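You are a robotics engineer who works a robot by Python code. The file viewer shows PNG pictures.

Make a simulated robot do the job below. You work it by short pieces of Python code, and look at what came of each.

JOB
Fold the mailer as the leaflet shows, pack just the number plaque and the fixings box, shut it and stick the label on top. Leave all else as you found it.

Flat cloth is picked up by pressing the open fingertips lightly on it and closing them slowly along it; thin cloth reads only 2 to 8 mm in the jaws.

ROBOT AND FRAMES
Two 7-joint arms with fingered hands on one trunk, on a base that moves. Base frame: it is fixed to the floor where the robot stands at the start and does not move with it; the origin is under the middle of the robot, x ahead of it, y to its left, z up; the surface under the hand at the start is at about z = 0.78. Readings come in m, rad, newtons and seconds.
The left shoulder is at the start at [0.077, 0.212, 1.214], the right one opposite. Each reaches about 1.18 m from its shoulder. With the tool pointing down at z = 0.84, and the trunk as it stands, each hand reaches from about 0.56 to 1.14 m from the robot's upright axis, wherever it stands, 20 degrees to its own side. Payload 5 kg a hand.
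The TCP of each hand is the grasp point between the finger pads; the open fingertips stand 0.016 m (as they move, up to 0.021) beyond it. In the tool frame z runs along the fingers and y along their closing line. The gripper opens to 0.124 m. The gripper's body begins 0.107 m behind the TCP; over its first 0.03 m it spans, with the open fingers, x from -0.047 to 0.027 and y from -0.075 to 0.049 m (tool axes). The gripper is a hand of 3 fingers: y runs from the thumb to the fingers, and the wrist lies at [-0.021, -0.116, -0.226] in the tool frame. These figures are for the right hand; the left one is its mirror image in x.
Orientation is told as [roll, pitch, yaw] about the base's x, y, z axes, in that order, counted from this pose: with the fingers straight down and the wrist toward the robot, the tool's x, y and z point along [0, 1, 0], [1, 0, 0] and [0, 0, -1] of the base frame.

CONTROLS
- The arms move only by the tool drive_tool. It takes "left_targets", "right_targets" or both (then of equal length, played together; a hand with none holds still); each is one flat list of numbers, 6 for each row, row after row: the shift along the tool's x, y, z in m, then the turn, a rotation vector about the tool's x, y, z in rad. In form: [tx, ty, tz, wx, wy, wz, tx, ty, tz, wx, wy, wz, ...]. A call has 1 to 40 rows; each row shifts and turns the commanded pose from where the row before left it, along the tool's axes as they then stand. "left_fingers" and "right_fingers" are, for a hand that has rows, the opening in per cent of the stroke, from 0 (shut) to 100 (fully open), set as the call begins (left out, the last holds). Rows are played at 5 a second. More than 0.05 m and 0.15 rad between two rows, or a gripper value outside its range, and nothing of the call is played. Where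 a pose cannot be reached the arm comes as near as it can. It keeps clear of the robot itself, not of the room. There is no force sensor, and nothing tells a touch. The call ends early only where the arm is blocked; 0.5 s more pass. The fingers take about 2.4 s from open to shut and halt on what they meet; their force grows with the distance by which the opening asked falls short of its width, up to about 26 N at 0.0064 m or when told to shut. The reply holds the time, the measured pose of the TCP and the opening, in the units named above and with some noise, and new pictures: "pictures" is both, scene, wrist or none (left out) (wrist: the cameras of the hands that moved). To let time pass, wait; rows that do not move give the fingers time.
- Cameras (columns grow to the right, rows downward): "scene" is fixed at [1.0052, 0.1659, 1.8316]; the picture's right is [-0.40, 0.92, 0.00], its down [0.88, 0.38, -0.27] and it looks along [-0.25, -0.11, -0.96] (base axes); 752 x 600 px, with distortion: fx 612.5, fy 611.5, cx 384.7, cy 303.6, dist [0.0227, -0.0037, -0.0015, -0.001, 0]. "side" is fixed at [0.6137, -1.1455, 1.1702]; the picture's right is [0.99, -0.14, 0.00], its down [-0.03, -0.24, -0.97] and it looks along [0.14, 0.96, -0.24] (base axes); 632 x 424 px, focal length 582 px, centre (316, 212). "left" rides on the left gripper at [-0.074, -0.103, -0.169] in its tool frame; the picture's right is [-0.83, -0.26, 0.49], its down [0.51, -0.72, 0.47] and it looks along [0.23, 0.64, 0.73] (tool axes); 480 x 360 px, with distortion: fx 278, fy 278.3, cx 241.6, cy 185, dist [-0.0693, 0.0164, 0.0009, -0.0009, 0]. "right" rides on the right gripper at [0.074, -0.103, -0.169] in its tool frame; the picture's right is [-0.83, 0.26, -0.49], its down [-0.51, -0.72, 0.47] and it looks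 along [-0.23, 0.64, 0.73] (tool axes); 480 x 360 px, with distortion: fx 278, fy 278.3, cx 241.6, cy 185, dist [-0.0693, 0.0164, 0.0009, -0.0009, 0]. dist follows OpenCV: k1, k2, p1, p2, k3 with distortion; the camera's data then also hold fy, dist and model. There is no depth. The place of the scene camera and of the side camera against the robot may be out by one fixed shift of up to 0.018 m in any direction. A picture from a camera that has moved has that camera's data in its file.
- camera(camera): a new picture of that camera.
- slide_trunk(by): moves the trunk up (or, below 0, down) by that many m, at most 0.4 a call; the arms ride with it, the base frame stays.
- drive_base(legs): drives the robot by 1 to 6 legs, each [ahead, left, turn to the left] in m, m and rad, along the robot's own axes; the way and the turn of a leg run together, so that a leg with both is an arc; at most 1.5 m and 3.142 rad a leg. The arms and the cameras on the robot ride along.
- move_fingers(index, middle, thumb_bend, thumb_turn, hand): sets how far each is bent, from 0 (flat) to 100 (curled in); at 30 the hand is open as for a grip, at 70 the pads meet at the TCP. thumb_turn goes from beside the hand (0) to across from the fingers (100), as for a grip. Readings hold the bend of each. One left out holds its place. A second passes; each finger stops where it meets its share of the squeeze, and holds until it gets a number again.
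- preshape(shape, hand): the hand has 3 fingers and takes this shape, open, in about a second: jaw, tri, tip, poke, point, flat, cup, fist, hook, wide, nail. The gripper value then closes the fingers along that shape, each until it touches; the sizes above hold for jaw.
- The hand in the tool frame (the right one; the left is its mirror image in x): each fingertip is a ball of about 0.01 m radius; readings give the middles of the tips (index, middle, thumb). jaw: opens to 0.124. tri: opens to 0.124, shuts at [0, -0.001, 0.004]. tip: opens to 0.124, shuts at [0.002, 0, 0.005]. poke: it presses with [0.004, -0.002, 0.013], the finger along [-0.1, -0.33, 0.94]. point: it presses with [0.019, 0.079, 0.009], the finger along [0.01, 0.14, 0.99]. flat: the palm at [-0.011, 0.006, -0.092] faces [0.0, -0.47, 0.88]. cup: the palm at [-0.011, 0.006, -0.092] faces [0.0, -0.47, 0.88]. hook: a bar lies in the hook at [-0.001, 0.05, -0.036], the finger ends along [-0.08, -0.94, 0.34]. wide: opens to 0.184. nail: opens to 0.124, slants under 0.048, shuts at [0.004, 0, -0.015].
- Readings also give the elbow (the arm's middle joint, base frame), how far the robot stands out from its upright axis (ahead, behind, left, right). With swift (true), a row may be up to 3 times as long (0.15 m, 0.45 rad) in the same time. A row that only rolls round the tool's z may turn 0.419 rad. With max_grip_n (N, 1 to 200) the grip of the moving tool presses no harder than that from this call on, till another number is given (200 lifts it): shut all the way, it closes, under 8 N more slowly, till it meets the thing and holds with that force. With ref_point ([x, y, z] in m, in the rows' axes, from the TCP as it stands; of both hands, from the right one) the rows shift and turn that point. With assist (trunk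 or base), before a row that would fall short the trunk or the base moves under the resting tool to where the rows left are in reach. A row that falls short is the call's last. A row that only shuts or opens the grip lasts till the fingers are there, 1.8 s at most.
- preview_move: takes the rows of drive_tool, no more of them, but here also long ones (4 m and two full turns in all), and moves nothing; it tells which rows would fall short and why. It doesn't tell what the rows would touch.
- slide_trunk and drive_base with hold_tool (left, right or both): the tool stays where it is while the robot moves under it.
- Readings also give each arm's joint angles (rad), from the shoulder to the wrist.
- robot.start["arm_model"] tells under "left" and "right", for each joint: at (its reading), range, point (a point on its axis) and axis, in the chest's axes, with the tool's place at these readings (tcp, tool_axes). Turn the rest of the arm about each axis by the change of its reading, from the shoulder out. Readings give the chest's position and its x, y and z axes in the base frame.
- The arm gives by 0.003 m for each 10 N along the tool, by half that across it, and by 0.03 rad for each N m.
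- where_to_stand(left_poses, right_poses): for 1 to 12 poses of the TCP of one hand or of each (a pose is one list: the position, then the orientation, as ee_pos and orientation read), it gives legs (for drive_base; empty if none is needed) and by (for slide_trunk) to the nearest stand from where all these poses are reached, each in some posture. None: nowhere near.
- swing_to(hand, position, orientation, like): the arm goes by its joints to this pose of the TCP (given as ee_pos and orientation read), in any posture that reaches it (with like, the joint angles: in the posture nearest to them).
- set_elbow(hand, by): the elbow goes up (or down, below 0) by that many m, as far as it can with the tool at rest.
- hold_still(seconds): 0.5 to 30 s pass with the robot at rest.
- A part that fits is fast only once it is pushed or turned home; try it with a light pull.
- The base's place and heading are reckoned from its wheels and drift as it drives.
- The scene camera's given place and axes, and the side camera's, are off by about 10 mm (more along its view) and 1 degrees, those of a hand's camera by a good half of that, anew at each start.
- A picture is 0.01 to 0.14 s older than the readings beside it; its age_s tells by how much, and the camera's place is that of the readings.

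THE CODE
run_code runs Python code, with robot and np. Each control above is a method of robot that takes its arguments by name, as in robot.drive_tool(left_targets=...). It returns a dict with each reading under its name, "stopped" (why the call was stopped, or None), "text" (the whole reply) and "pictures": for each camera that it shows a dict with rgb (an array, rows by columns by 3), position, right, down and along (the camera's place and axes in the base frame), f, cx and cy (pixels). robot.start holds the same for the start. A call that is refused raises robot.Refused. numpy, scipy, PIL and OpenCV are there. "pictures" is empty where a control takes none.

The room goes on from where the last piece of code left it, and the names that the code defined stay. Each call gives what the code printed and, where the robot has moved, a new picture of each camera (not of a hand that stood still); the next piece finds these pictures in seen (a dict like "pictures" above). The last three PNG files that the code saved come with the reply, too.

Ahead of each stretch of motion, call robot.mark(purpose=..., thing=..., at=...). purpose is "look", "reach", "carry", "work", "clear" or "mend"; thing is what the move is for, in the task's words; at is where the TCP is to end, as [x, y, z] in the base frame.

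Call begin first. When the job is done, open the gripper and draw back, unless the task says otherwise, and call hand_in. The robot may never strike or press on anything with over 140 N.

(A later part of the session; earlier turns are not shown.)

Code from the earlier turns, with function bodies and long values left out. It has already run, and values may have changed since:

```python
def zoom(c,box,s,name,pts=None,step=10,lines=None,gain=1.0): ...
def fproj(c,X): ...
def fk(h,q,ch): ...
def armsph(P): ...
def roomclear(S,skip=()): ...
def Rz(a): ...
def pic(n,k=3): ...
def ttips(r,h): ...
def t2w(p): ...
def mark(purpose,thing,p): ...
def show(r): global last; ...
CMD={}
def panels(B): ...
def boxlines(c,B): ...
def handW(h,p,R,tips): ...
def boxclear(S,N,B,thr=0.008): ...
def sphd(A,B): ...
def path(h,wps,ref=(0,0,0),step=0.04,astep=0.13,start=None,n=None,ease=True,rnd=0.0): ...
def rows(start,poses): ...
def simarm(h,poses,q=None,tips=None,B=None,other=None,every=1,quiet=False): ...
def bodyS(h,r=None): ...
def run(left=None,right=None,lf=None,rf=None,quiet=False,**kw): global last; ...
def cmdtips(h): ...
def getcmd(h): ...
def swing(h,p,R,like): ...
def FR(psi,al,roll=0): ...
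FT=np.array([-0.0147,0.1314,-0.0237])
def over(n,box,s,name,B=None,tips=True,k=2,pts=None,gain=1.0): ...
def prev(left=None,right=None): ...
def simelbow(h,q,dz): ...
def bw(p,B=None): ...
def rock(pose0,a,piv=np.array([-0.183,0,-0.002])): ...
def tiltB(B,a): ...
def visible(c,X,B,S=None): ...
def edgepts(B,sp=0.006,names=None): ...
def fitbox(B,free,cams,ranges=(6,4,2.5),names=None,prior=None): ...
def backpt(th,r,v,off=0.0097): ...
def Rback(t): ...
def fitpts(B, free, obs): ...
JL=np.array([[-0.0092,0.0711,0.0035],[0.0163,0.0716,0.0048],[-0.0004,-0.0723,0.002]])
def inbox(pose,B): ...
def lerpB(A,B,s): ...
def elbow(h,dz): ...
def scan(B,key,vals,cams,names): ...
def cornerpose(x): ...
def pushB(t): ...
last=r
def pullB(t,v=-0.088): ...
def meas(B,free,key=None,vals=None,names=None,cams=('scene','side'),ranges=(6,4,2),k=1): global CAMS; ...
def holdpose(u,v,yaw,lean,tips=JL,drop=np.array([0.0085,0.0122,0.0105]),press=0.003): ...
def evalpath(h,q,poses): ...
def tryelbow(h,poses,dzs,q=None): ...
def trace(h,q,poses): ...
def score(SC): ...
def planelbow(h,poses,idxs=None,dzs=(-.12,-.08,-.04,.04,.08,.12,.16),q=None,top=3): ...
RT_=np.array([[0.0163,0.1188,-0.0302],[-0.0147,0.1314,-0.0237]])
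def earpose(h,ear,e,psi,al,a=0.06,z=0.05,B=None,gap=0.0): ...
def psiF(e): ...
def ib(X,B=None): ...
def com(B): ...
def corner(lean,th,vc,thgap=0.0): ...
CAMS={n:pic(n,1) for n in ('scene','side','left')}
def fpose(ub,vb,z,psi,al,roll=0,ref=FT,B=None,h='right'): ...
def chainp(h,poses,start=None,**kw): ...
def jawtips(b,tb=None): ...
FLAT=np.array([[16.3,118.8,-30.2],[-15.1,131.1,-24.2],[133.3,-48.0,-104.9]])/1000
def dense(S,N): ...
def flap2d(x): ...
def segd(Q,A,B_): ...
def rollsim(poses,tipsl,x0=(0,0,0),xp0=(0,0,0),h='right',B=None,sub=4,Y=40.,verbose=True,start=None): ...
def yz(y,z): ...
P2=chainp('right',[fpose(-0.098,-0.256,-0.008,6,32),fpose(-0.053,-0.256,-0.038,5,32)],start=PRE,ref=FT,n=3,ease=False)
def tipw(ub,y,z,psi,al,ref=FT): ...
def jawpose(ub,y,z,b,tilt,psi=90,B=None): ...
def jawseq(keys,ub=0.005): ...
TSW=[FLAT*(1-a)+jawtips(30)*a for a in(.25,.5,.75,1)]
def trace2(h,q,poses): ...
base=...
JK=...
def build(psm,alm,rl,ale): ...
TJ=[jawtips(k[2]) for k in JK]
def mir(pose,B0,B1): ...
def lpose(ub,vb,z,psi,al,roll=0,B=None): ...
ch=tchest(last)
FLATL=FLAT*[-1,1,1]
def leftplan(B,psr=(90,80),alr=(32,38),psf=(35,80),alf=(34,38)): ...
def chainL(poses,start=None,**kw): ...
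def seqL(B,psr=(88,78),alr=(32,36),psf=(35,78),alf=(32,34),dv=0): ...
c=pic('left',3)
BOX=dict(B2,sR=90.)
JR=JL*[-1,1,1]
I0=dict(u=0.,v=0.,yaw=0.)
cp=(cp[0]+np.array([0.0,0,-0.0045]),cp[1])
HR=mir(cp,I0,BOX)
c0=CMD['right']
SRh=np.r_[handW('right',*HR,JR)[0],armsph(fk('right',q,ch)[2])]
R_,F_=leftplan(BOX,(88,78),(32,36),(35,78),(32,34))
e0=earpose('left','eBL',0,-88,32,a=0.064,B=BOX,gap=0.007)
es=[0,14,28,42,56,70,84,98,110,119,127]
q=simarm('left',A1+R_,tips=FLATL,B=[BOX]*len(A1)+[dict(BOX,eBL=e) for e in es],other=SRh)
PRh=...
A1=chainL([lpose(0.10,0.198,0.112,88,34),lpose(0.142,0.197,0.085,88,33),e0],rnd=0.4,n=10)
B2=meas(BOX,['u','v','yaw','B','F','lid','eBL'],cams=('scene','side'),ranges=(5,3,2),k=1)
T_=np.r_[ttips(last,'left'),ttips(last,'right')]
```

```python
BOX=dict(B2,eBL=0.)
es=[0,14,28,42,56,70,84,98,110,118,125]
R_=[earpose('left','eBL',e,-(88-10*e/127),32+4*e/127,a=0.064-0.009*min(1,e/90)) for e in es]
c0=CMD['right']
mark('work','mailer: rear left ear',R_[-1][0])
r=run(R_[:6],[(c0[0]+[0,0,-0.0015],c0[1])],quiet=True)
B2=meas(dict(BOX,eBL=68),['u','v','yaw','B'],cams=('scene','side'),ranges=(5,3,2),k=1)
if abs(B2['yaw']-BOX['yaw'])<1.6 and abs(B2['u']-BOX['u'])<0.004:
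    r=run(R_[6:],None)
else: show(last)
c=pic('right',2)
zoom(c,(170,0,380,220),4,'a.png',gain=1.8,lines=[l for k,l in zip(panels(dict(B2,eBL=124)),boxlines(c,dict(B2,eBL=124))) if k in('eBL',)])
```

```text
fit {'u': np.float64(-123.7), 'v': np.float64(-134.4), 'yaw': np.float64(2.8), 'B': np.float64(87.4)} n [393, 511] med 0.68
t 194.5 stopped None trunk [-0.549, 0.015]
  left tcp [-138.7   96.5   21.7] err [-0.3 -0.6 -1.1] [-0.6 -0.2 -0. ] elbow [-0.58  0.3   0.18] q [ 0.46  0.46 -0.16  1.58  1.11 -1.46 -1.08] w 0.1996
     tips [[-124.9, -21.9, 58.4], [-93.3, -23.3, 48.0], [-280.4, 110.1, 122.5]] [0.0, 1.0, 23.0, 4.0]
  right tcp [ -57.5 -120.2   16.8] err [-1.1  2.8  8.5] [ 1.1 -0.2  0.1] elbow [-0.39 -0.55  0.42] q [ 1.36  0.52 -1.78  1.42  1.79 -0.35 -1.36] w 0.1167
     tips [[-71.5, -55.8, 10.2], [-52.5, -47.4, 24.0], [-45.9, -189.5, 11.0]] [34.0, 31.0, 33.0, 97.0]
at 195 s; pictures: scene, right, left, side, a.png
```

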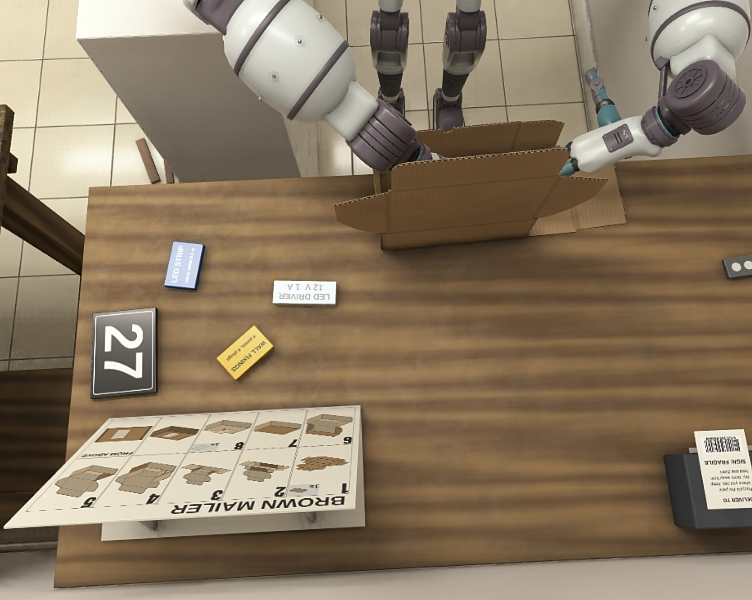

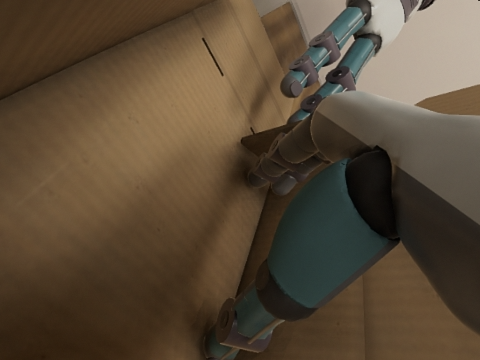

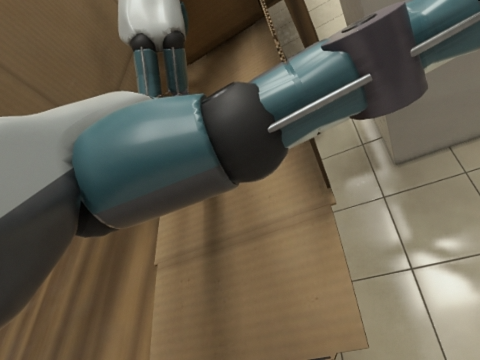

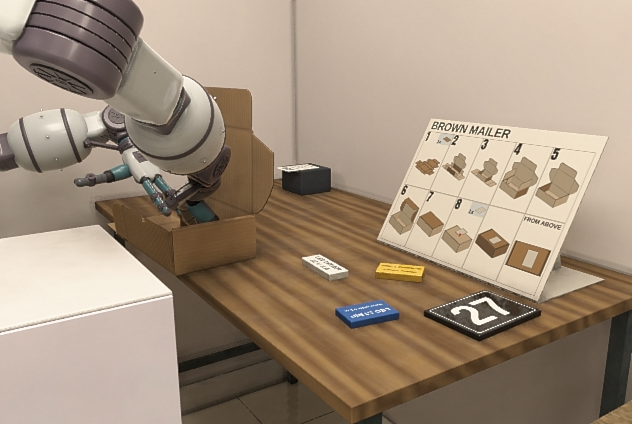

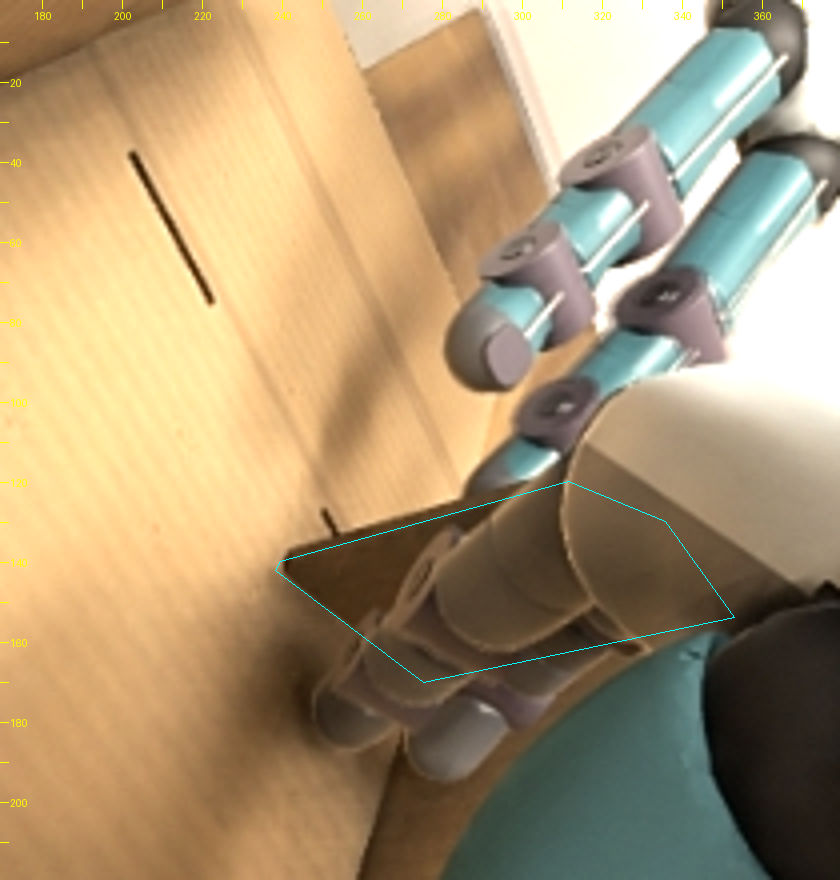

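```python
BOX=dict(B2,eBL=84.)
es=[0,14,28,42,56,70,84,98,110,119,127]
def fpsi(e): return -(30+52*e/127)
F_=[earpose('left','eFL',e,fpsi(e),32+3*e/127,a=0.060-0.008*min(1,e/90)) for e in es]
f0=earpose('left','eFL',0,fpsi(0),32,a=0.060,gap=0.012)
A3=chainL([lpose(0.026,0.152,0.052,76,35),lpose(-0.01,0.215,0.055,66,34),lpose(-0.085,0.245,0.055,50,33),lpose(-0.122,0.232,0.055,38,32),f0],rnd=0.4)
SRh=bodyS('right')
q=simarm('left',A3+F_,tips=FLATL,B=[dict(BOX,eBL=84)]*len(A3)+[dict(BOX,eFL=e) for e in es],other=SRh)
for p,R in F_: print(np.round(ib(p+(RT_*[-1,1,1])@R.T,BOX)*1000).ravel())
prev(A3+F_,None)
```

```text
0 e0 el[-0.59  0.31  0.18] lim0.55 arm 94 wallL hand 44 table other 24 {'eBL': 'mid -11'}
 1 e0 el[-0.62  0.32  0.18] lim0.57 arm 77 wallL hand 45 table other 60 {}
 2 e0 el[-0.66  0.34  0.18] lim0.61 arm 62 wallL hand 46 table other 97 {}
 3 e0 el[-0.71  0.35  0.18] lim0.65 arm 54 wallL hand 47 table other 130 {}
 4 e0 el[-0.76  0.34  0.17] lim0.59 arm 57 wallL hand 47 table other 155 {'eFL': 'idxT 6'}
 5 e0 el[-0.82  0.33  0.17] lim0.49 arm 68 wallL hand 54 table other 181 {}
 6 e0 el[-0.87  0.31  0.17] lim0.39 arm 94 wallL hand 68 table other 195 {}
 7 e0 el[-0.9   0.27  0.16] lim0.30 arm 133 wallL hand 80 table other 200 {}
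 8 e0 el[-0.91  0.22  0.15] lim0.26 arm 180 wallL hand 75 table other 180 {}
 9 e0 el[-0.92  0.19  0.15] lim0.25 arm 206 wallL hand 70 table other 169 {}
10 e0 el[-0.9   0.19  0.14] lim0.27 arm 206 wallL hand 62 table other 160 {'eFL': 'midT -1'}
11 e0 el[-0.87  0.23  0.14] lim0.32 arm 170 wallL hand 54 table other 149 {'eFL': 'midT -1'}
12 e0 el[-0.84  0.26  0.14] lim0.37 arm 140 wallL hand 48 table other 137 {'eFL': 'midT -0'}
13 e0 el[-0.81  0.28  0.15] lim0.43 arm 117 wallL hand 45 table other 124 {'eFL': 'midT -0'}
14 e0 el[-0.78  0.3   0.15] lim0.50 arm 100 wallL hand 45 table other 110 {'eFL': 'midT -0'}
15 e0 el[-0.74  0.31  0.15] lim0.56 arm 89 wallL hand 45 table other 95 {'eFL': 'midT -0'}
16 e0 el[-0.71  0.32  0.16] lim0.64 arm 83 wallL hand 44 table other 78 {'eFL': 'midT -0'}
17 e0 el[-0.67  0.32  0.16] lim0.63 arm 82 wallL hand 43 table other 60 {'eFL': 'idxT -1'}
18 e0 el[-0.64  0.32  0.17] lim0.60 arm 85 wallL hand 42 table other 45 {'eFL': 'idxT -1'}
19 e0 el[-0.63  0.31  0.17] lim0.57 arm 88 wallL hand 41 table other 37 {'eFL': 'idxT -1'}
20 e0 el[-0.61  0.31  0.18] lim0.55 arm 91 wallL hand 41 table other 33 {'eFL': 'idxT -1'}
[-129.  169.   53. -102.  190.   48.]
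[-116.  172.   54.  -87.  189.   49.]
[-104.  171.   56.  -73.  185.   51.]
[-93. 167.  57. -61. 179.  52.]
[-83. 162.  58. -50. 170.  52.]
[-73. 155.  58. -39. 160.  53.]
[-61. 145.  57. -27. 147.  52.]
[-50. 134.  56. -16. 132.  50.]
[-44. 123.  55. -11. 119.  49.]
[-43. 115.  54. -10. 108.  49.]
[-45. 107.  54. -13.  99.  48.]
['every row is in reach']
at 197 s; pictures: scene, right, side
```

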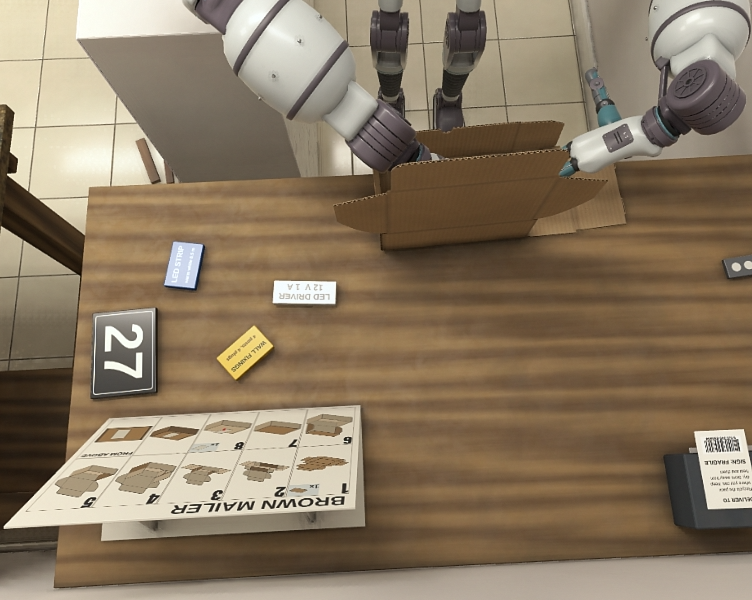

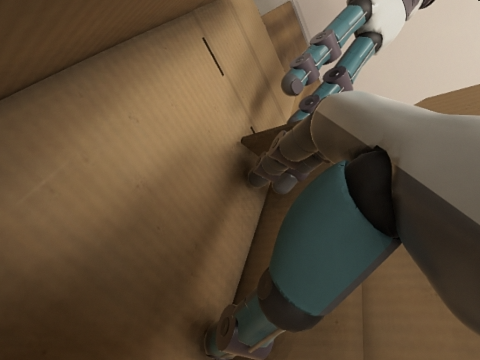

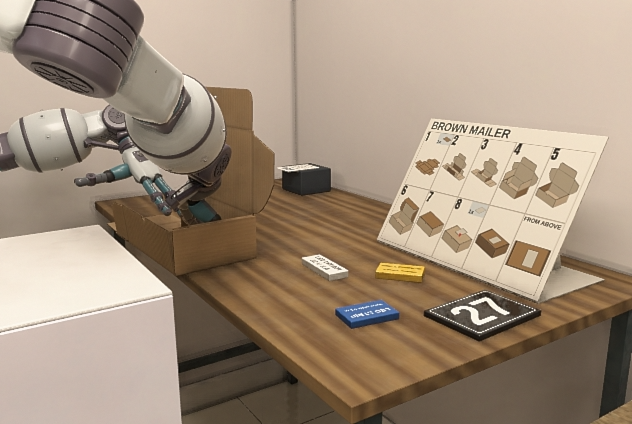

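```python
A3=chainL([lpose(0.026,0.152,0.052,76,35),lpose(-0.005,0.222,0.055,66,34),lpose(-0.085,0.253,0.055,50,33),lpose(-0.124,0.236,0.055,38,32),f0],rnd=0.4)
mark('work','mailer: front left ear',F_[-1][0])
r=run(A3+F_[:6],None,quiet=True)
B2=meas(dict(BOX,eFL=68),['u','v','yaw','B','F','eFL'],cams=('scene','side'),ranges=(5,3,2),k=1)
if abs(B2['yaw']-BOX['yaw'])<1.6 and abs(B2['u']-BOX['u'])<0.004:
    r=run(F_[6:],None)
else: show(last)
c=pic('right',2)
b=dict(B2,eFL=124)
zoom(c,(130,0,380,220),4,'a.png',gain=1.8,lines=[l for k,l in zip(panels(b),boxlines(c,b)) if k in('eBL','eFL')])
```

```text
fit {'u': np.float64(-123.2), 'v': np.float64(-133.8), 'yaw': np.float64(2.6), 'B': np.float64(87.4), 'F': np.float64(84.1), 'eFL': np.float64(70.9)} n [432, 545] med 0.56
t 204.4 stopped None trunk [-0.549, 0.015]
  left tcp [-180.8   87.1   17.7] err [-0.9 -1.7  0.2] [ 0.1 -0.2  0.4] elbow [-0.61  0.33  0.19] q [ 0.4   0.55 -0.23  1.66  1.2  -1.39 -1.07] w 0.1996
     tips [[-175.2, -33.9, 59.1], [-140.8, -37.0, 48.2], [-321.8, 109.5, 117.8]] [0.0, 0.0, 24.0, 4.0]
  right tcp [ -56.4 -121.7   17.8] err [0.1 1.3 9.5] [ 0.5 -0.3  0.1] elbow [-0.38 -0.56  0.42] q [ 1.38  0.52 -1.8   1.42  1.77 -0.34 -1.33] w 0.1096
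     tips [[-70.1, -58.9, 10.8], [-51.6, -48.3, 23.0], [-45.7, -188.5, 13.4]] [34.0, 30.0, 38.0, 98.0]
at 205 s; pictures: scene, left, side, a.png
```

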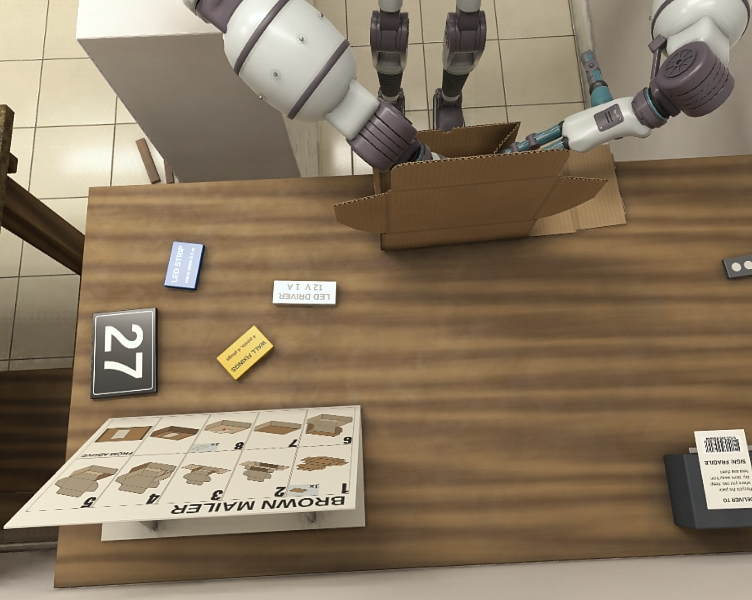

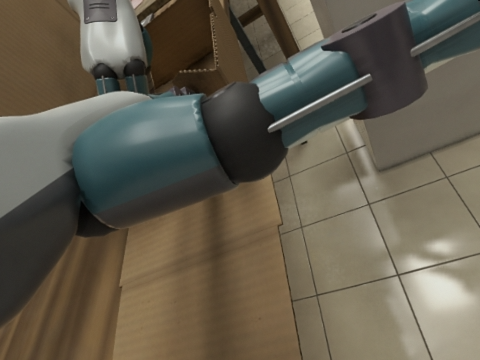

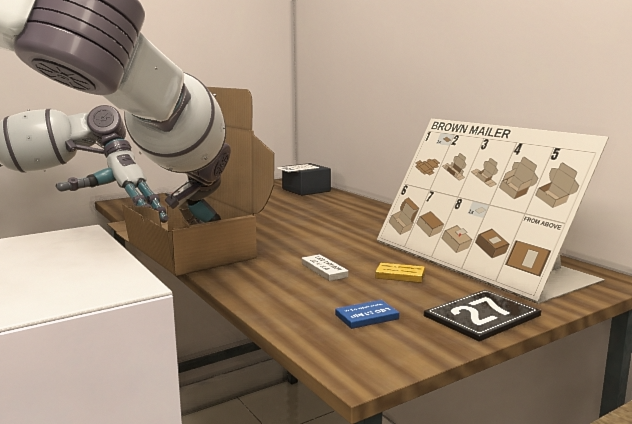

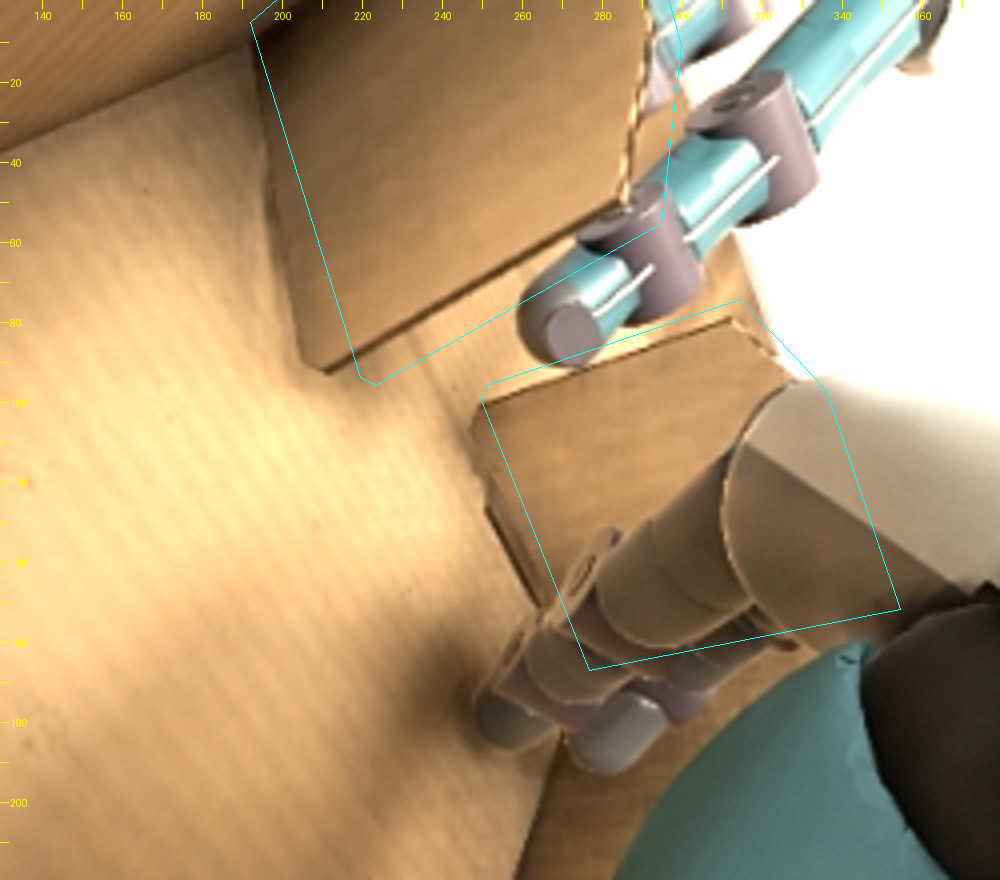

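```python
BOX=dict(B2,eFL=88.,eBL=89.)
T40=jawtips(40)
HC2=inbox(holdpose(0.008,-0.042,90,-24,tips=T40,drop=np.array([0.0100,0.0122,0.0112]),press=0.0052),BOX)
print(np.round(ib(HC2[0]+T40@HC2[1].T,BOX)*1000,1), boxclear(*handW('right',*HC2,T40),BOX,0.03))
BR=dict(u=-0.1127,v=0.0353,yaw=-8.3)   # box pose for which the right-side paths were made
BRj=dict(u=-0.1118,v=0.0355,yaw=-7.9)
print(np.round(ib(P2[-1][0]+P2[-1][1]@FT,BR)*1000))
PREl=lpose(-0.110,0.255,0.012,8,32)
P2l=chainL([lpose(-0.098,0.256,-0.008,6,32),lpose(-0.054,0.256,-0.038,5,32)],start=PREl,n=3,ease=False)
def buildL(psm,alm,rl,ale,B):
    ps=np.interp(range(8),[0,3,7],[5,psm[0],psm[1]]);als=np.interp(range(8),[0,3,7],[32,alm[0],alm[1]]);rls=np.interp(range(8),[0,3,7],[0,rl[0],rl[1]])
    WL=[lpose(b[0],-yz(*b[1:])[0],b[2]/1000,a,c,d,B=B) for b,a,c,d in zip(base,ps,als,rls)]
    P3=chainL(WL,start=P2l[-1],rnd=0.5,step=0.025)
    PJ=[]
    for j,(y,z,b) in enumerate(JK):
        T=jawtips(b)*[-1,1,1];a=min(1,(j+1)/6);a2=min(1,(j+1)/12)
        R=Rz(B['yaw'])@FR(-(psm[1]+(90-psm[1])*a),alm[1]+(ale-alm[1])*a2,-(rl[1]+(rl[2]-rl[1])*a))
        PJ.append((bw([0.0,-yz(y,z)[0],z/1000],B)-R@((T[0]+T[1])/2),R))
    return P3,PJ
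A4=chainL([lpose(-0.02,0.155,0.05,76,34),lpose(-0.06,0.215,0.05,42,33),PREl],rnd=0.5)
ql=simarm('left',A4+P2l,tips=FLATL,B=BOX,every=2)
for psm,alm,rl in[((16,50),(38,46),(5,10,0)),((20,60),(33,34),(0,0,0)),((20,60),(32,30),(-4,-10,-10))]:
    P3l,PJl=buildL(psm,alm,rl,38,BOX);q,o_=trace2('left',ql,P3l+PJl);print(len(P3l),np.round([o_[:,0].min(),o_[:,1].min(),o_[:,3].max(),o_[:,4].max()],2))
c0=CMD['right']
PRc=[c0]*3+path('right',[(c0[0]+[-0.006,-0.002,0.016],None),(HC2[0]+[0,0.004,0.02],HC2[1]),HC2],n=len(A4)-3,rnd=0.2)
q=simarm('right',PRc[3:],tips=T40,B=BOX,every=2)
P3l,PJl=buildL((20,60),(33,34),(0,0,0),38,BOX)
prev(A4+P2l+P3l,PRc)
```

```text
[[  0.9  13.7   4.8]
 [ 23.9  14.2  14.2]
 [  9.9 -98.5   6. ]] {'base': 'idxT -5', 'eFR': 'thb 8', 'eBR': 'thb 14', 'sR': 'thb 11', 'tR': 'thb 3', 'iR': 'thb 3'}
[ -52. -256.  -38.]
 0 e0 el[-0.62  0.34  0.19] lim0.62 arm 57 wallL hand 41 table {'eFL': 'idx -8'}
 2 e0 el[-0.69  0.37  0.19] lim0.71 arm 34 wallL hand 42 table {}
 4 e0 el[-0.77  0.36  0.18] lim0.55 arm 39 wallL hand 42 table {}
 6 e0 el[-0.83  0.33  0.17] lim0.41 arm 72 wallL hand 42 table {}
 8 e0 el[-0.9   0.26  0.16] lim0.32 arm 141 wallL hand 39 table {}
10 e0 el[-0.94  0.16  0.15] lim0.28 arm 228 wallL hand 50 table {}
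12 e0 el[-0.94  0.12  0.14] lim0.33 arm 255 wallL hand 38 table {'iL': 'midT 5'}
14 e0 el[-0.9   0.11  0.13] lim0.41 arm 213 table hand -4 table {'sL': 'idx 5', 'tL': 'idx 5', 'iL': 'mid 1'}
12 [0.17 0.21 1.8  0.14]
13 [0.1  0.26 1.59 0.11]
13 [0.07 0.26 1.48 0.12]
 0 e0 el[-0.39 -0.56  0.42] lim0.75 arm 128 cab hand 0 table {'base': 'idxT -2', 'B': 'midT 1'}
 2 e0 el[-0.39 -0.57  0.44] lim0.71 arm 128 cab hand 11 table {}
 4 e0 el[-0.4  -0.59  0.45] lim0.66 arm 122 cab hand 14 table {}
 6 e0 el[-0.4  -0.6   0.46] lim0.63 arm 117 cab hand 14 table {}
 8 e0 el[-0.41 -0.6   0.45] lim0.63 arm 103 cab hand -3 table {'base': 'idxT -5', 'eFR': 'thb 8', 'tR': 'thb 3', 'iR': 'thb 3'}
['every row is in reach']
at 207 s; pictures: scene, side
```

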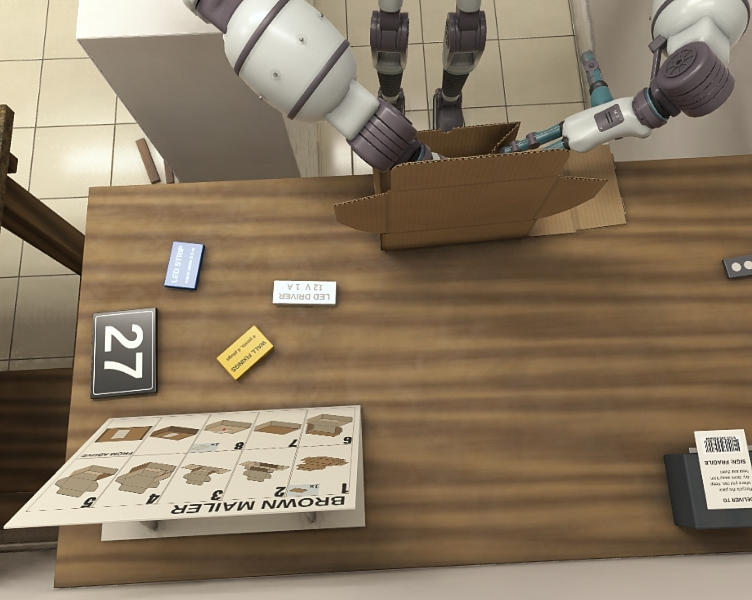

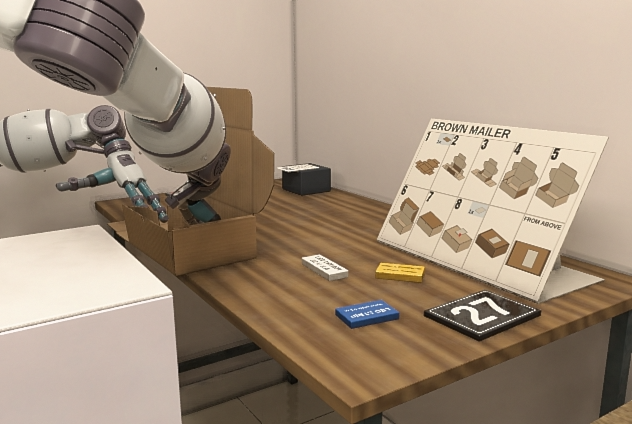

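```python
HC2=inbox(holdpose(0.008,-0.036,90,-24,tips=T40,drop=np.array([0.0100,0.0122,0.0112]),press=0.0052),BOX)
PREl=lpose(-0.110,0.258,0.012,-6,32)
P2l=chainL([lpose(-0.098,0.260,-0.008,-9,32),lpose(-0.0625,0.260,-0.032,-10,32)],start=PREl,n=3,ease=False)
A4=chainL([lpose(-0.02,0.158,0.05,76,34),lpose(-0.055,0.21,0.05,40,33),PREl],rnd=0.5)
c0=CMD['right']
PRc=[c0]*2+[(c0[0]+[-0.002,0,0.008],c0[1]),(c0[0]+[-0.006,-0.002,0.019],c0[1])]
PRd=path('right',[(HC2[0]+[0,0.004,0.022],HC2[1]),HC2],n=len(A4)-4,rnd=0.2,start=PRc[-1])
ql=simarm('left',A4+P2l,tips=FLATL,B=BOX,every=4)
print(np.round(ib(P2l[-1][0]+FLATL@P2l[-1][1].T,BOX)*1000),np.round((P2l[-1][0]+FLATL@P2l[-1][1].T)*1000))
if prev(A4+P2l,PRc+PRd):
    mark('reach','mailer: left side wall',PREl[0])
    r=run(A4[:4],PRc,quiet=True)
    r=run(A4[4:],PRd,rf=75)
    B2=meas(BOX,['u','v','yaw','B','F','eFL','eBL'],cams=('scene','side'),ranges=(5,3,2),k=2)
    T_=np.r_[ttips(last,'left'),ttips(last,'right')]
    print(np.round(ib(T_,B2)*1000,1))
    zoom(CAMS['scene'],(330,50,752,320),2.6,'a.png',lines=boxlines(CAMS['scene'],B2),pts=fproj(CAMS['scene'],T_))
```

```text
0 e0 el[-0.62  0.34  0.19] lim0.62 arm 57 wallL hand 41 table {'eFL': 'idx -8'}
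 4 e0 el[-0.76  0.36  0.18] lim0.56 arm 41 wallL hand 42 table {}
 8 e0 el[-0.88  0.26  0.15] lim0.33 arm 139 wallL hand 37 table {}
12 e0 el[-0.95  0.06  0.15] lim0.26 arm 282 table hand 50 table {}
16 e0 el[-0.9   0.01  0.14] lim0.19 arm 220 table hand 5 table {'sL': 'idx -1', 'tL': 'idx -1', 'iL': 'idx 0'}
[[ -70.  227.  -27.]
 [ -63.  260.  -32.]
 [-221.   82.   30.]] [[-204.   90.  -27.]
 [-198.  123.  -32.]
 [-348.  -62.   30.]]
['every row is in reach']
t 213.7 stopped None trunk [-0.549, 0.015]
  left tcp [-371.    84.7  -24.6] err [-1.6 -0.5  0.7] [-0.1 -0.2  0. ] elbow [-0.95  0.13  0.15] q [-0.34  0.03 -0.02  2.25 -0.18 -1.    0.29] w 0.1997
     tips [[-254.2, 86.4, 17.7], [-247.2, 119.0, 13.0], [-405.2, -55.6, 73.3]] [0.0, 0.0, 23.0, 4.0]
  right tcp [-113.5 -168.1   17.4] err [0.1 1.3 7.1] [ 0.2 -0.2  0.2] elbow [-0.4  -0.6   0.46] q [ 1.47  0.63 -1.96  1.6   1.62 -0.27 -1.02] w 0.0925
     tips [[-121.7, -112.3, 11.3], [-100.8, -111.4, 21.8], [-106.3, -225.9, 13.4]] [40.0, 40.0, 40.0, 100.0]
fit {'u': np.float64(-123.2), 'v': np.float64(-134.7), 'yaw': np.float64(2.7), 'B': np.float64(87.3), 'F': np.float64(84.3), 'eFL': np.float64(98.2), 'eBL': np.float64(90.0)} n [463, 571] med 0.53
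[[-120.6  227.    17.7]
 [-112.   259.3   13. ]
 [-278.1   92.3   73.3]
 [   2.5   22.4   11.3]
 [  23.4   22.3   21.8]
 [  12.6  -91.8   13.4]]
at 214 s; pictures: scene, right, left, side, a.png
```

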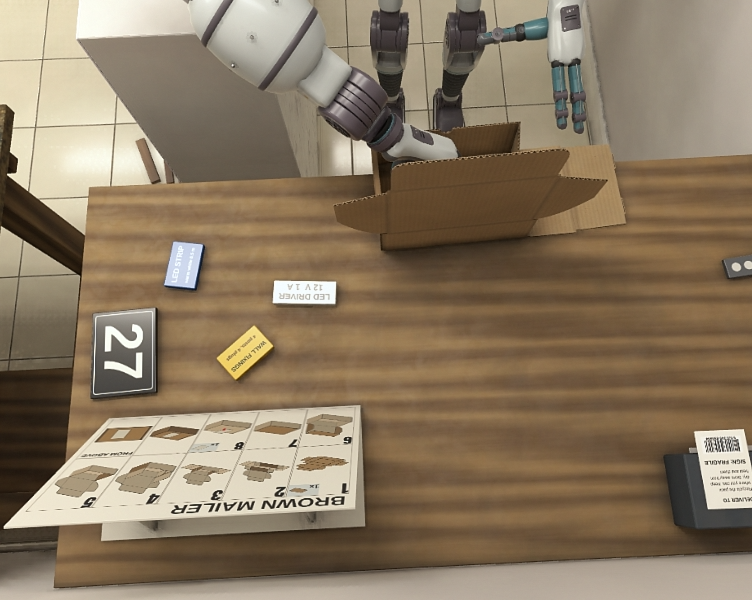

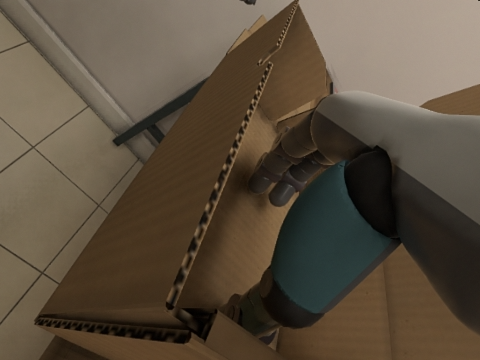

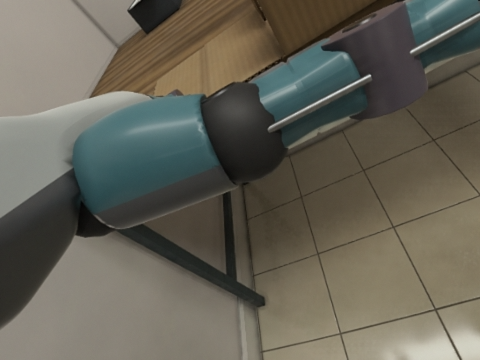

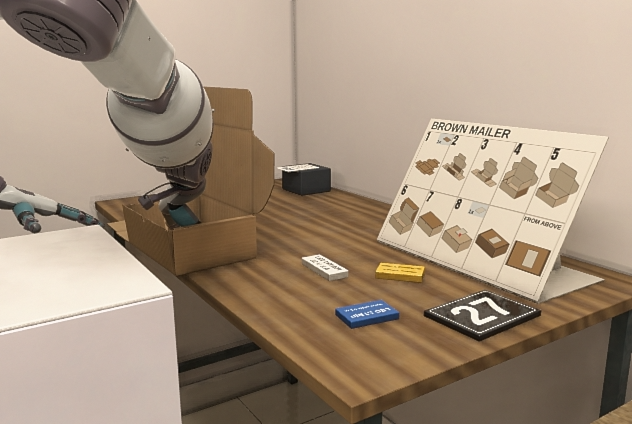

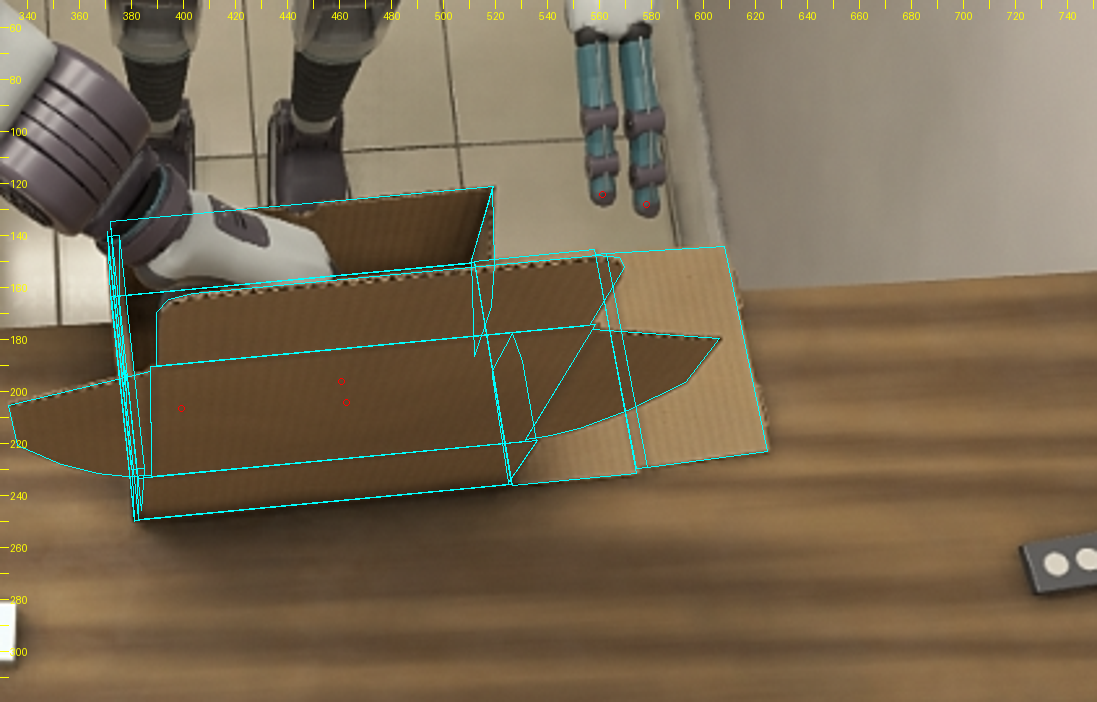

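```python
BOX=dict(B2)
baseL=[(-0.062,-126,-3),(-0.056,-117,26),(-0.05,-99,55),(-0.045,-78,84),(-0.032,-54,108),(-0.012,-28,126),(0.008,-2,138),(0.024,24,144)]
def buildL(ps,als,B,ale=38):
    WL=[lpose(b[0],-yz(*b[1:])[0],b[2]/1000,a,c,B=B) for b,a,c in zip(baseL,ps,als)]
    P3=chainL(WL,start=P2l[-1],rnd=0.5,step=0.025)
    PJ=[]
    for j,(y,z,b) in enumerate(JK):
        T=jawtips(b)*[-1,1,1];a=min(1,(j+1)/5);a2=min(1,(j+1)/8)
        R=Rz(B['yaw'])@FR(-(ps[-1]+(90-ps[-1])*a),als[-1]+(ale-als[-1])*a2)
        PJ.append((bw([0.0,-yz(y,z)[0],z/1000],B)-R@((T[0]+T[1])/2),R))
    return P3,PJ
P3l,PJl=buildL([-10,-6,2,13,25,38,50,62],[32,32,32,33,33,34,34,35],BOX)
q,o_=trace2('left',np.array(last['left_joint angles']),P2l+P3l+PJl);print(len(P3l),np.round([o_[:,0].min(),o_[:,1].min(),o_[:,3].max(),o_[:,4].max()],2))
ALL=P2l+P3l+[P3l[-1]]*4+PJl;TA=[FLAT]*(len(P2l)+len(P3l))+TSW+TJ
o=rollsim(ALL,TA,h='left')
SRh=bodyS('right')
for j,((p,R),T,(x,_)) in enumerate(zip(ALL,TA,o)):
    S,N=handW('left',p,R,T*[-1,1,1]);b=dict(BOX,sL=x[0],tL=x[1],iL=x[2]);c=boxclear(S,N,b,0.015);cl=boxclear(SRh,['R']*len(SRh),b,0.03)
    s_=str({k:v for k,v in c.items() if k not in('sL','tL','iL')})
    if s_!='{}' or sphd(S,SRh)<0.04 or 'iL' in cl or roomclear(S)[0]<0.02: print(j,s_,'LR %.0f'%(sphd(S,SRh)*1000),cl.get('iL',''),'room %.0f'%(roomclear(S)[0]*1000))
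prev(P2l+P3l+PJl,None)
```

```text
13 [0.04 0.23 1.53 0.15]
0 [0. 0. 0.] phi 0 tip [-182.   -1.] []
1 [0. 0. 0.] phi 0 tip [-182.   -1.] []
2 [ 2. -0. -0.] phi 2 tip [-182.    4.] ['idx@w r92 u-93 0.1N']
3 [ 9. -0. -0.] phi 9 tip [-179.   29.] ['idx@w r91 u-92 0.7N']
4 [24. -0. -0.] phi 24 tip [-166.   74.] ['idx@w r92 u-91 1.8N']
5 [38.  3. -0.] phi 41 tip [-140.  114.] ['idx@t r8 u-89 2.3N']
6 [50.  4.  1.] phi 55 tip [-111.  143.] ['idx@t r12 u-84 0.9N', 'idx@i r4 u-84 1.6N']
7 [59.  8.  5.] phi 71 tip [-77. 162.] ['idx@i r12 u-84 2.2N']
8 [67.  6.  3.] phi 75 tip [-59. 170.] ['idxT@i r7 u-64 2.3N']
9 [73.  9.  6.] phi 88 tip [-30. 177.] ['idxT@i r16 u-59 2.2N']
10 [78. 11.  9.] phi 98 tip [ -7. 178.] ['idxT@i r25 u-52 2.0N']
11 [81. 14. 11.] phi 106 tip [ 10. 176.] ['idxT@i r34 u-43 1.9N']
12 [83. 16. 13.] phi 112 tip [ 23. 173.] ['idxT@i r42 u-33 1.9N']
13 [85. 18. 15.] phi 118 tip [ 35. 170.] ['idxT@i r50 u-23 1.8N']
14 [87. 19. 17.] phi 123 tip [ 45. 166.] ['idxT@i r57 u-14 1.7N']
15 [90. 18. 16.] phi 124 tip [ 50. 166.] ['midT@i r53 u24 1.8N']
16 [89. 17. 14.] phi 120 tip [ 44. 169.] ['idxT@i r47 u-13 1.8N']
17 [89. 14. 11.] phi 114 tip [ 35. 173.] ['idxT@i r36 u-17 1.9N']
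18 [87. 11.  8.] phi 106 tip [ 21. 177.] ['idxT@i r26 u-21 1.9N']
19 [84.  8.  6.] phi 97 tip [  2. 179.] ['idxT@i r18 u-25 1.8N']
20 [87. 11.  8.] phi 106 tip [ 21. 177.] ['idxT@i r26 u-12 1.9N']
21 [91. 14. 12.] phi 117 tip [ 43. 171.] ['idxT@i r35 u-12 1.9N']
22 [92. 23. 19.] phi 134 tip [ 65. 156.] ['idxT@i r43 u-13 2.7N']
23 [92. 32. 28.] phi 151 tip [ 82. 135.] ['midT@i r45 u13 3.6N']
24 [92. 42. 36.] phi 169 tip [ 92. 109.] ['midT@i r51 u13 4.1N']
25 [82. 65. 37.] phi 184 tip [80. 85.] ['midT@i r67 u13 3.2N']
26 [79. 76. 38.] phi 193 tip [74. 70.] ['midT@i r72 u12 3.3N']
27 [83. 83. 39.] phi 205 tip [75. 52.] ['midT@i r66 u12 3.7N']
28 [86. 91. 39.] phi 216 tip [70. 36.] ['idxT@i r61 u-12 3.9N']
29 [ 87. 100.  40.] phi 227 tip [61. 24.] ['idxT@i r57 u-12 4.1N']
30 [ 87. 100.  50.] phi 237 tip [50. 14.] ['idxT@i r56 u-12 4.3N']
31 [ 87. 100.  60.] phi 246 tip [38.  8.] ['idxT@i r54 u-12 4.4N']
32 [ 87. 101.  66.] phi 255 tip [26.  3.] ['thbT@w r41 u-4 5.7N', 'idxT@i r52 u-12 4.5N']
33 [87. 99. 76.] phi 262 tip [15.  1.] ['thbT@w r39 u-4 9.6N', 'idxT@i r51 u-12 5.3N']
34 [87. 97. 80.] phi 265 tip [12.  1.] ['thbT@w r39 u-4 11.5N', 'idxT@i r50 u-12 5.3N']
2 {} LR 186  room 5
3 {} LR 182  room 5
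4 {} LR 178  room 5
24 {} LR 34 R 12 room 103
25 {} LR 22 R 8 room 88
26 {} LR 16 R 11 room 74
27 {} LR 10 R 10 room 61
28 {} LR 8 R 18 room 50
29 {} LR 9  room 42
30 {'eBL': 'thbT 13'} LR 12  room 36
31 {'eFL': 'idxT 7', 'eBL': 'thbT 10'} LR 16  room 32
32 {'eFL': 'idxT 1', 'eBL': 'thbT 5'} LR 19  room 30
33 {'eFL': 'idxT -6', 'eBL': 'thbT 4'} LR 24  room 29
34 {'eFL': 'idxT -8', 'eBL': 'thbT 3'} LR 26  room 29
['every row is in reach']
at 214 s; pictures: scene, side
```

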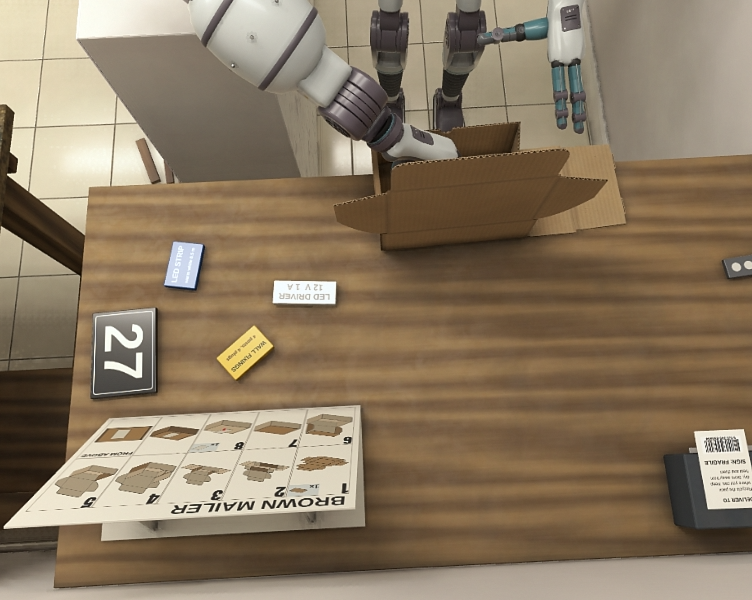

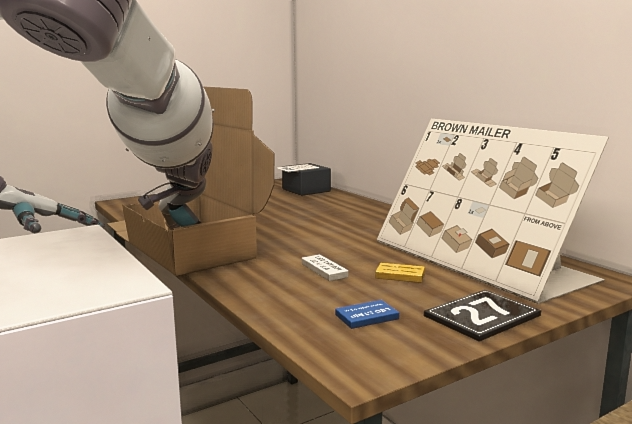

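```python
mark('work','mailer: left side wall',P3l[-1][0])
r=run(P2l+P3l[:6],None,quiet=True)
B2=meas(dict(BOX,sL=67,tL=4,iL=1),['u','v','yaw','sL','B'],cams=('scene','side'),ranges=(7,5,3,2),k=1)
if abs(B2['yaw']-BOX['yaw'])<1.6 and abs(B2['u']-BOX['u'])<0.004 and abs(B2['v']-BOX['v'])<0.004 and 55<B2['sL']<80:
    r=run(P3l[6:],None)
    B2=meas(dict(B2,sL=91,tL=20,iL=13),['u','v','yaw','iL','B','F'],cams=('scene','side'),ranges=(7,5,3,2),k=1)
else: show(last)
T_=np.r_[ttips(last,'left'),ttips(last,'right')]
print(np.round(ib(T_,B2)*1000,1))
zoom(CAMS['scene'],(330,50,752,320),2.6,'a.png',lines=boxlines(CAMS['scene'],B2),pts=fproj(CAMS['scene'],T_))
```

```text
fit {'u': np.float64(-123.1), 'v': np.float64(-134.9), 'yaw': np.float64(2.6), 'sL': np.float64(64.8), 'B': np.float64(87.4)} n [416, 568] med 0.54
t 219.9 stopped stopped in row 4 (left hand): the arm was blocked; the commanded pose is now the measured one trunk [-0.549, 0.015]
  left tcp [-273.5   84.2   80.4] err [-90.3   5.  -33.1] [-0.7 -1.2 32.5] elbow [-0.76  0.39  0.2 ] q [ 0.02  0.67 -0.18  2.24  0.54 -1.13  0.14] w 0.1939
     tips [[-181.7, 9.2, 117.5], [-151.8, 39.6, 114.0], [-380.2, -12.4, 178.9]] [0.0, 0.0, 23.0, 4.0]
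  right tcp [-114.1 -169.8   18.6] err [-0.5 -0.5  8.3] [ 0.3 -0.4  0.3] elbow [-0.4  -0.6   0.46] q [ 1.48  0.63 -1.96  1.6   1.61 -0.27 -1.02] w 0.093
     tips [[-122.7, -114.6, 12.3], [-101.1, -114.0, 23.3], [-106.9, -226.4, 13.5]] [40.0, 41.0, 40.0, 99.0]
STOPPED clock: 219.9
left_ee_pos: [0.2752, 0.2, 0.8622]
left_orientation: [0.006, -0.076, -0.024]
left_gripper_width: 0.1939
left_shape: fingers
left_bend: [0.0, 0.0, 23.0, 4.0]
left_fingertips: [[-0.0254, 0.1182, -0.0284], [0.0152, 0.1309, -0.0237], [-0.1337, -0.0441, -0.103]]
left_joint angles: [0.024, 0.668, -0.182, 2.238, 0.539, -1.131, 0.14]
left_elbow: [-0.2917, 0.2703, 0.985]
right_ee_pos: [0.5282, 0.039, 0.8004]
right_orientation: [-0.426, -0.037, 2.08]
right_gripper_width: 0.093
right_shape: jaw
right_bend: [40.0, 41.0, 40.0, 99.0]
right_fingertips: [[0.008, 0.0554, 0.0055], [-0.0163, 0.055, 
fit {'u': np.float64(-123.4), 'v': np.float64(-138.2), 'yaw': np.float64(3.3), 'iL': np.float64(6.5), 'B': np.float64(87.3), 'F': np.float64(83.7)} n [373, 518] med 0.64
[[ -49.7  150.5  117.5]
 [ -18.1  179.1  114. ]
 [-249.1  140.5  178.9]
 [   2.    23.5   12.3]
 [  23.7   22.8   23.3]
 [  11.3  -89.1   13.5]]
at 220 s; pictures: scene, left, side, a.png
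```

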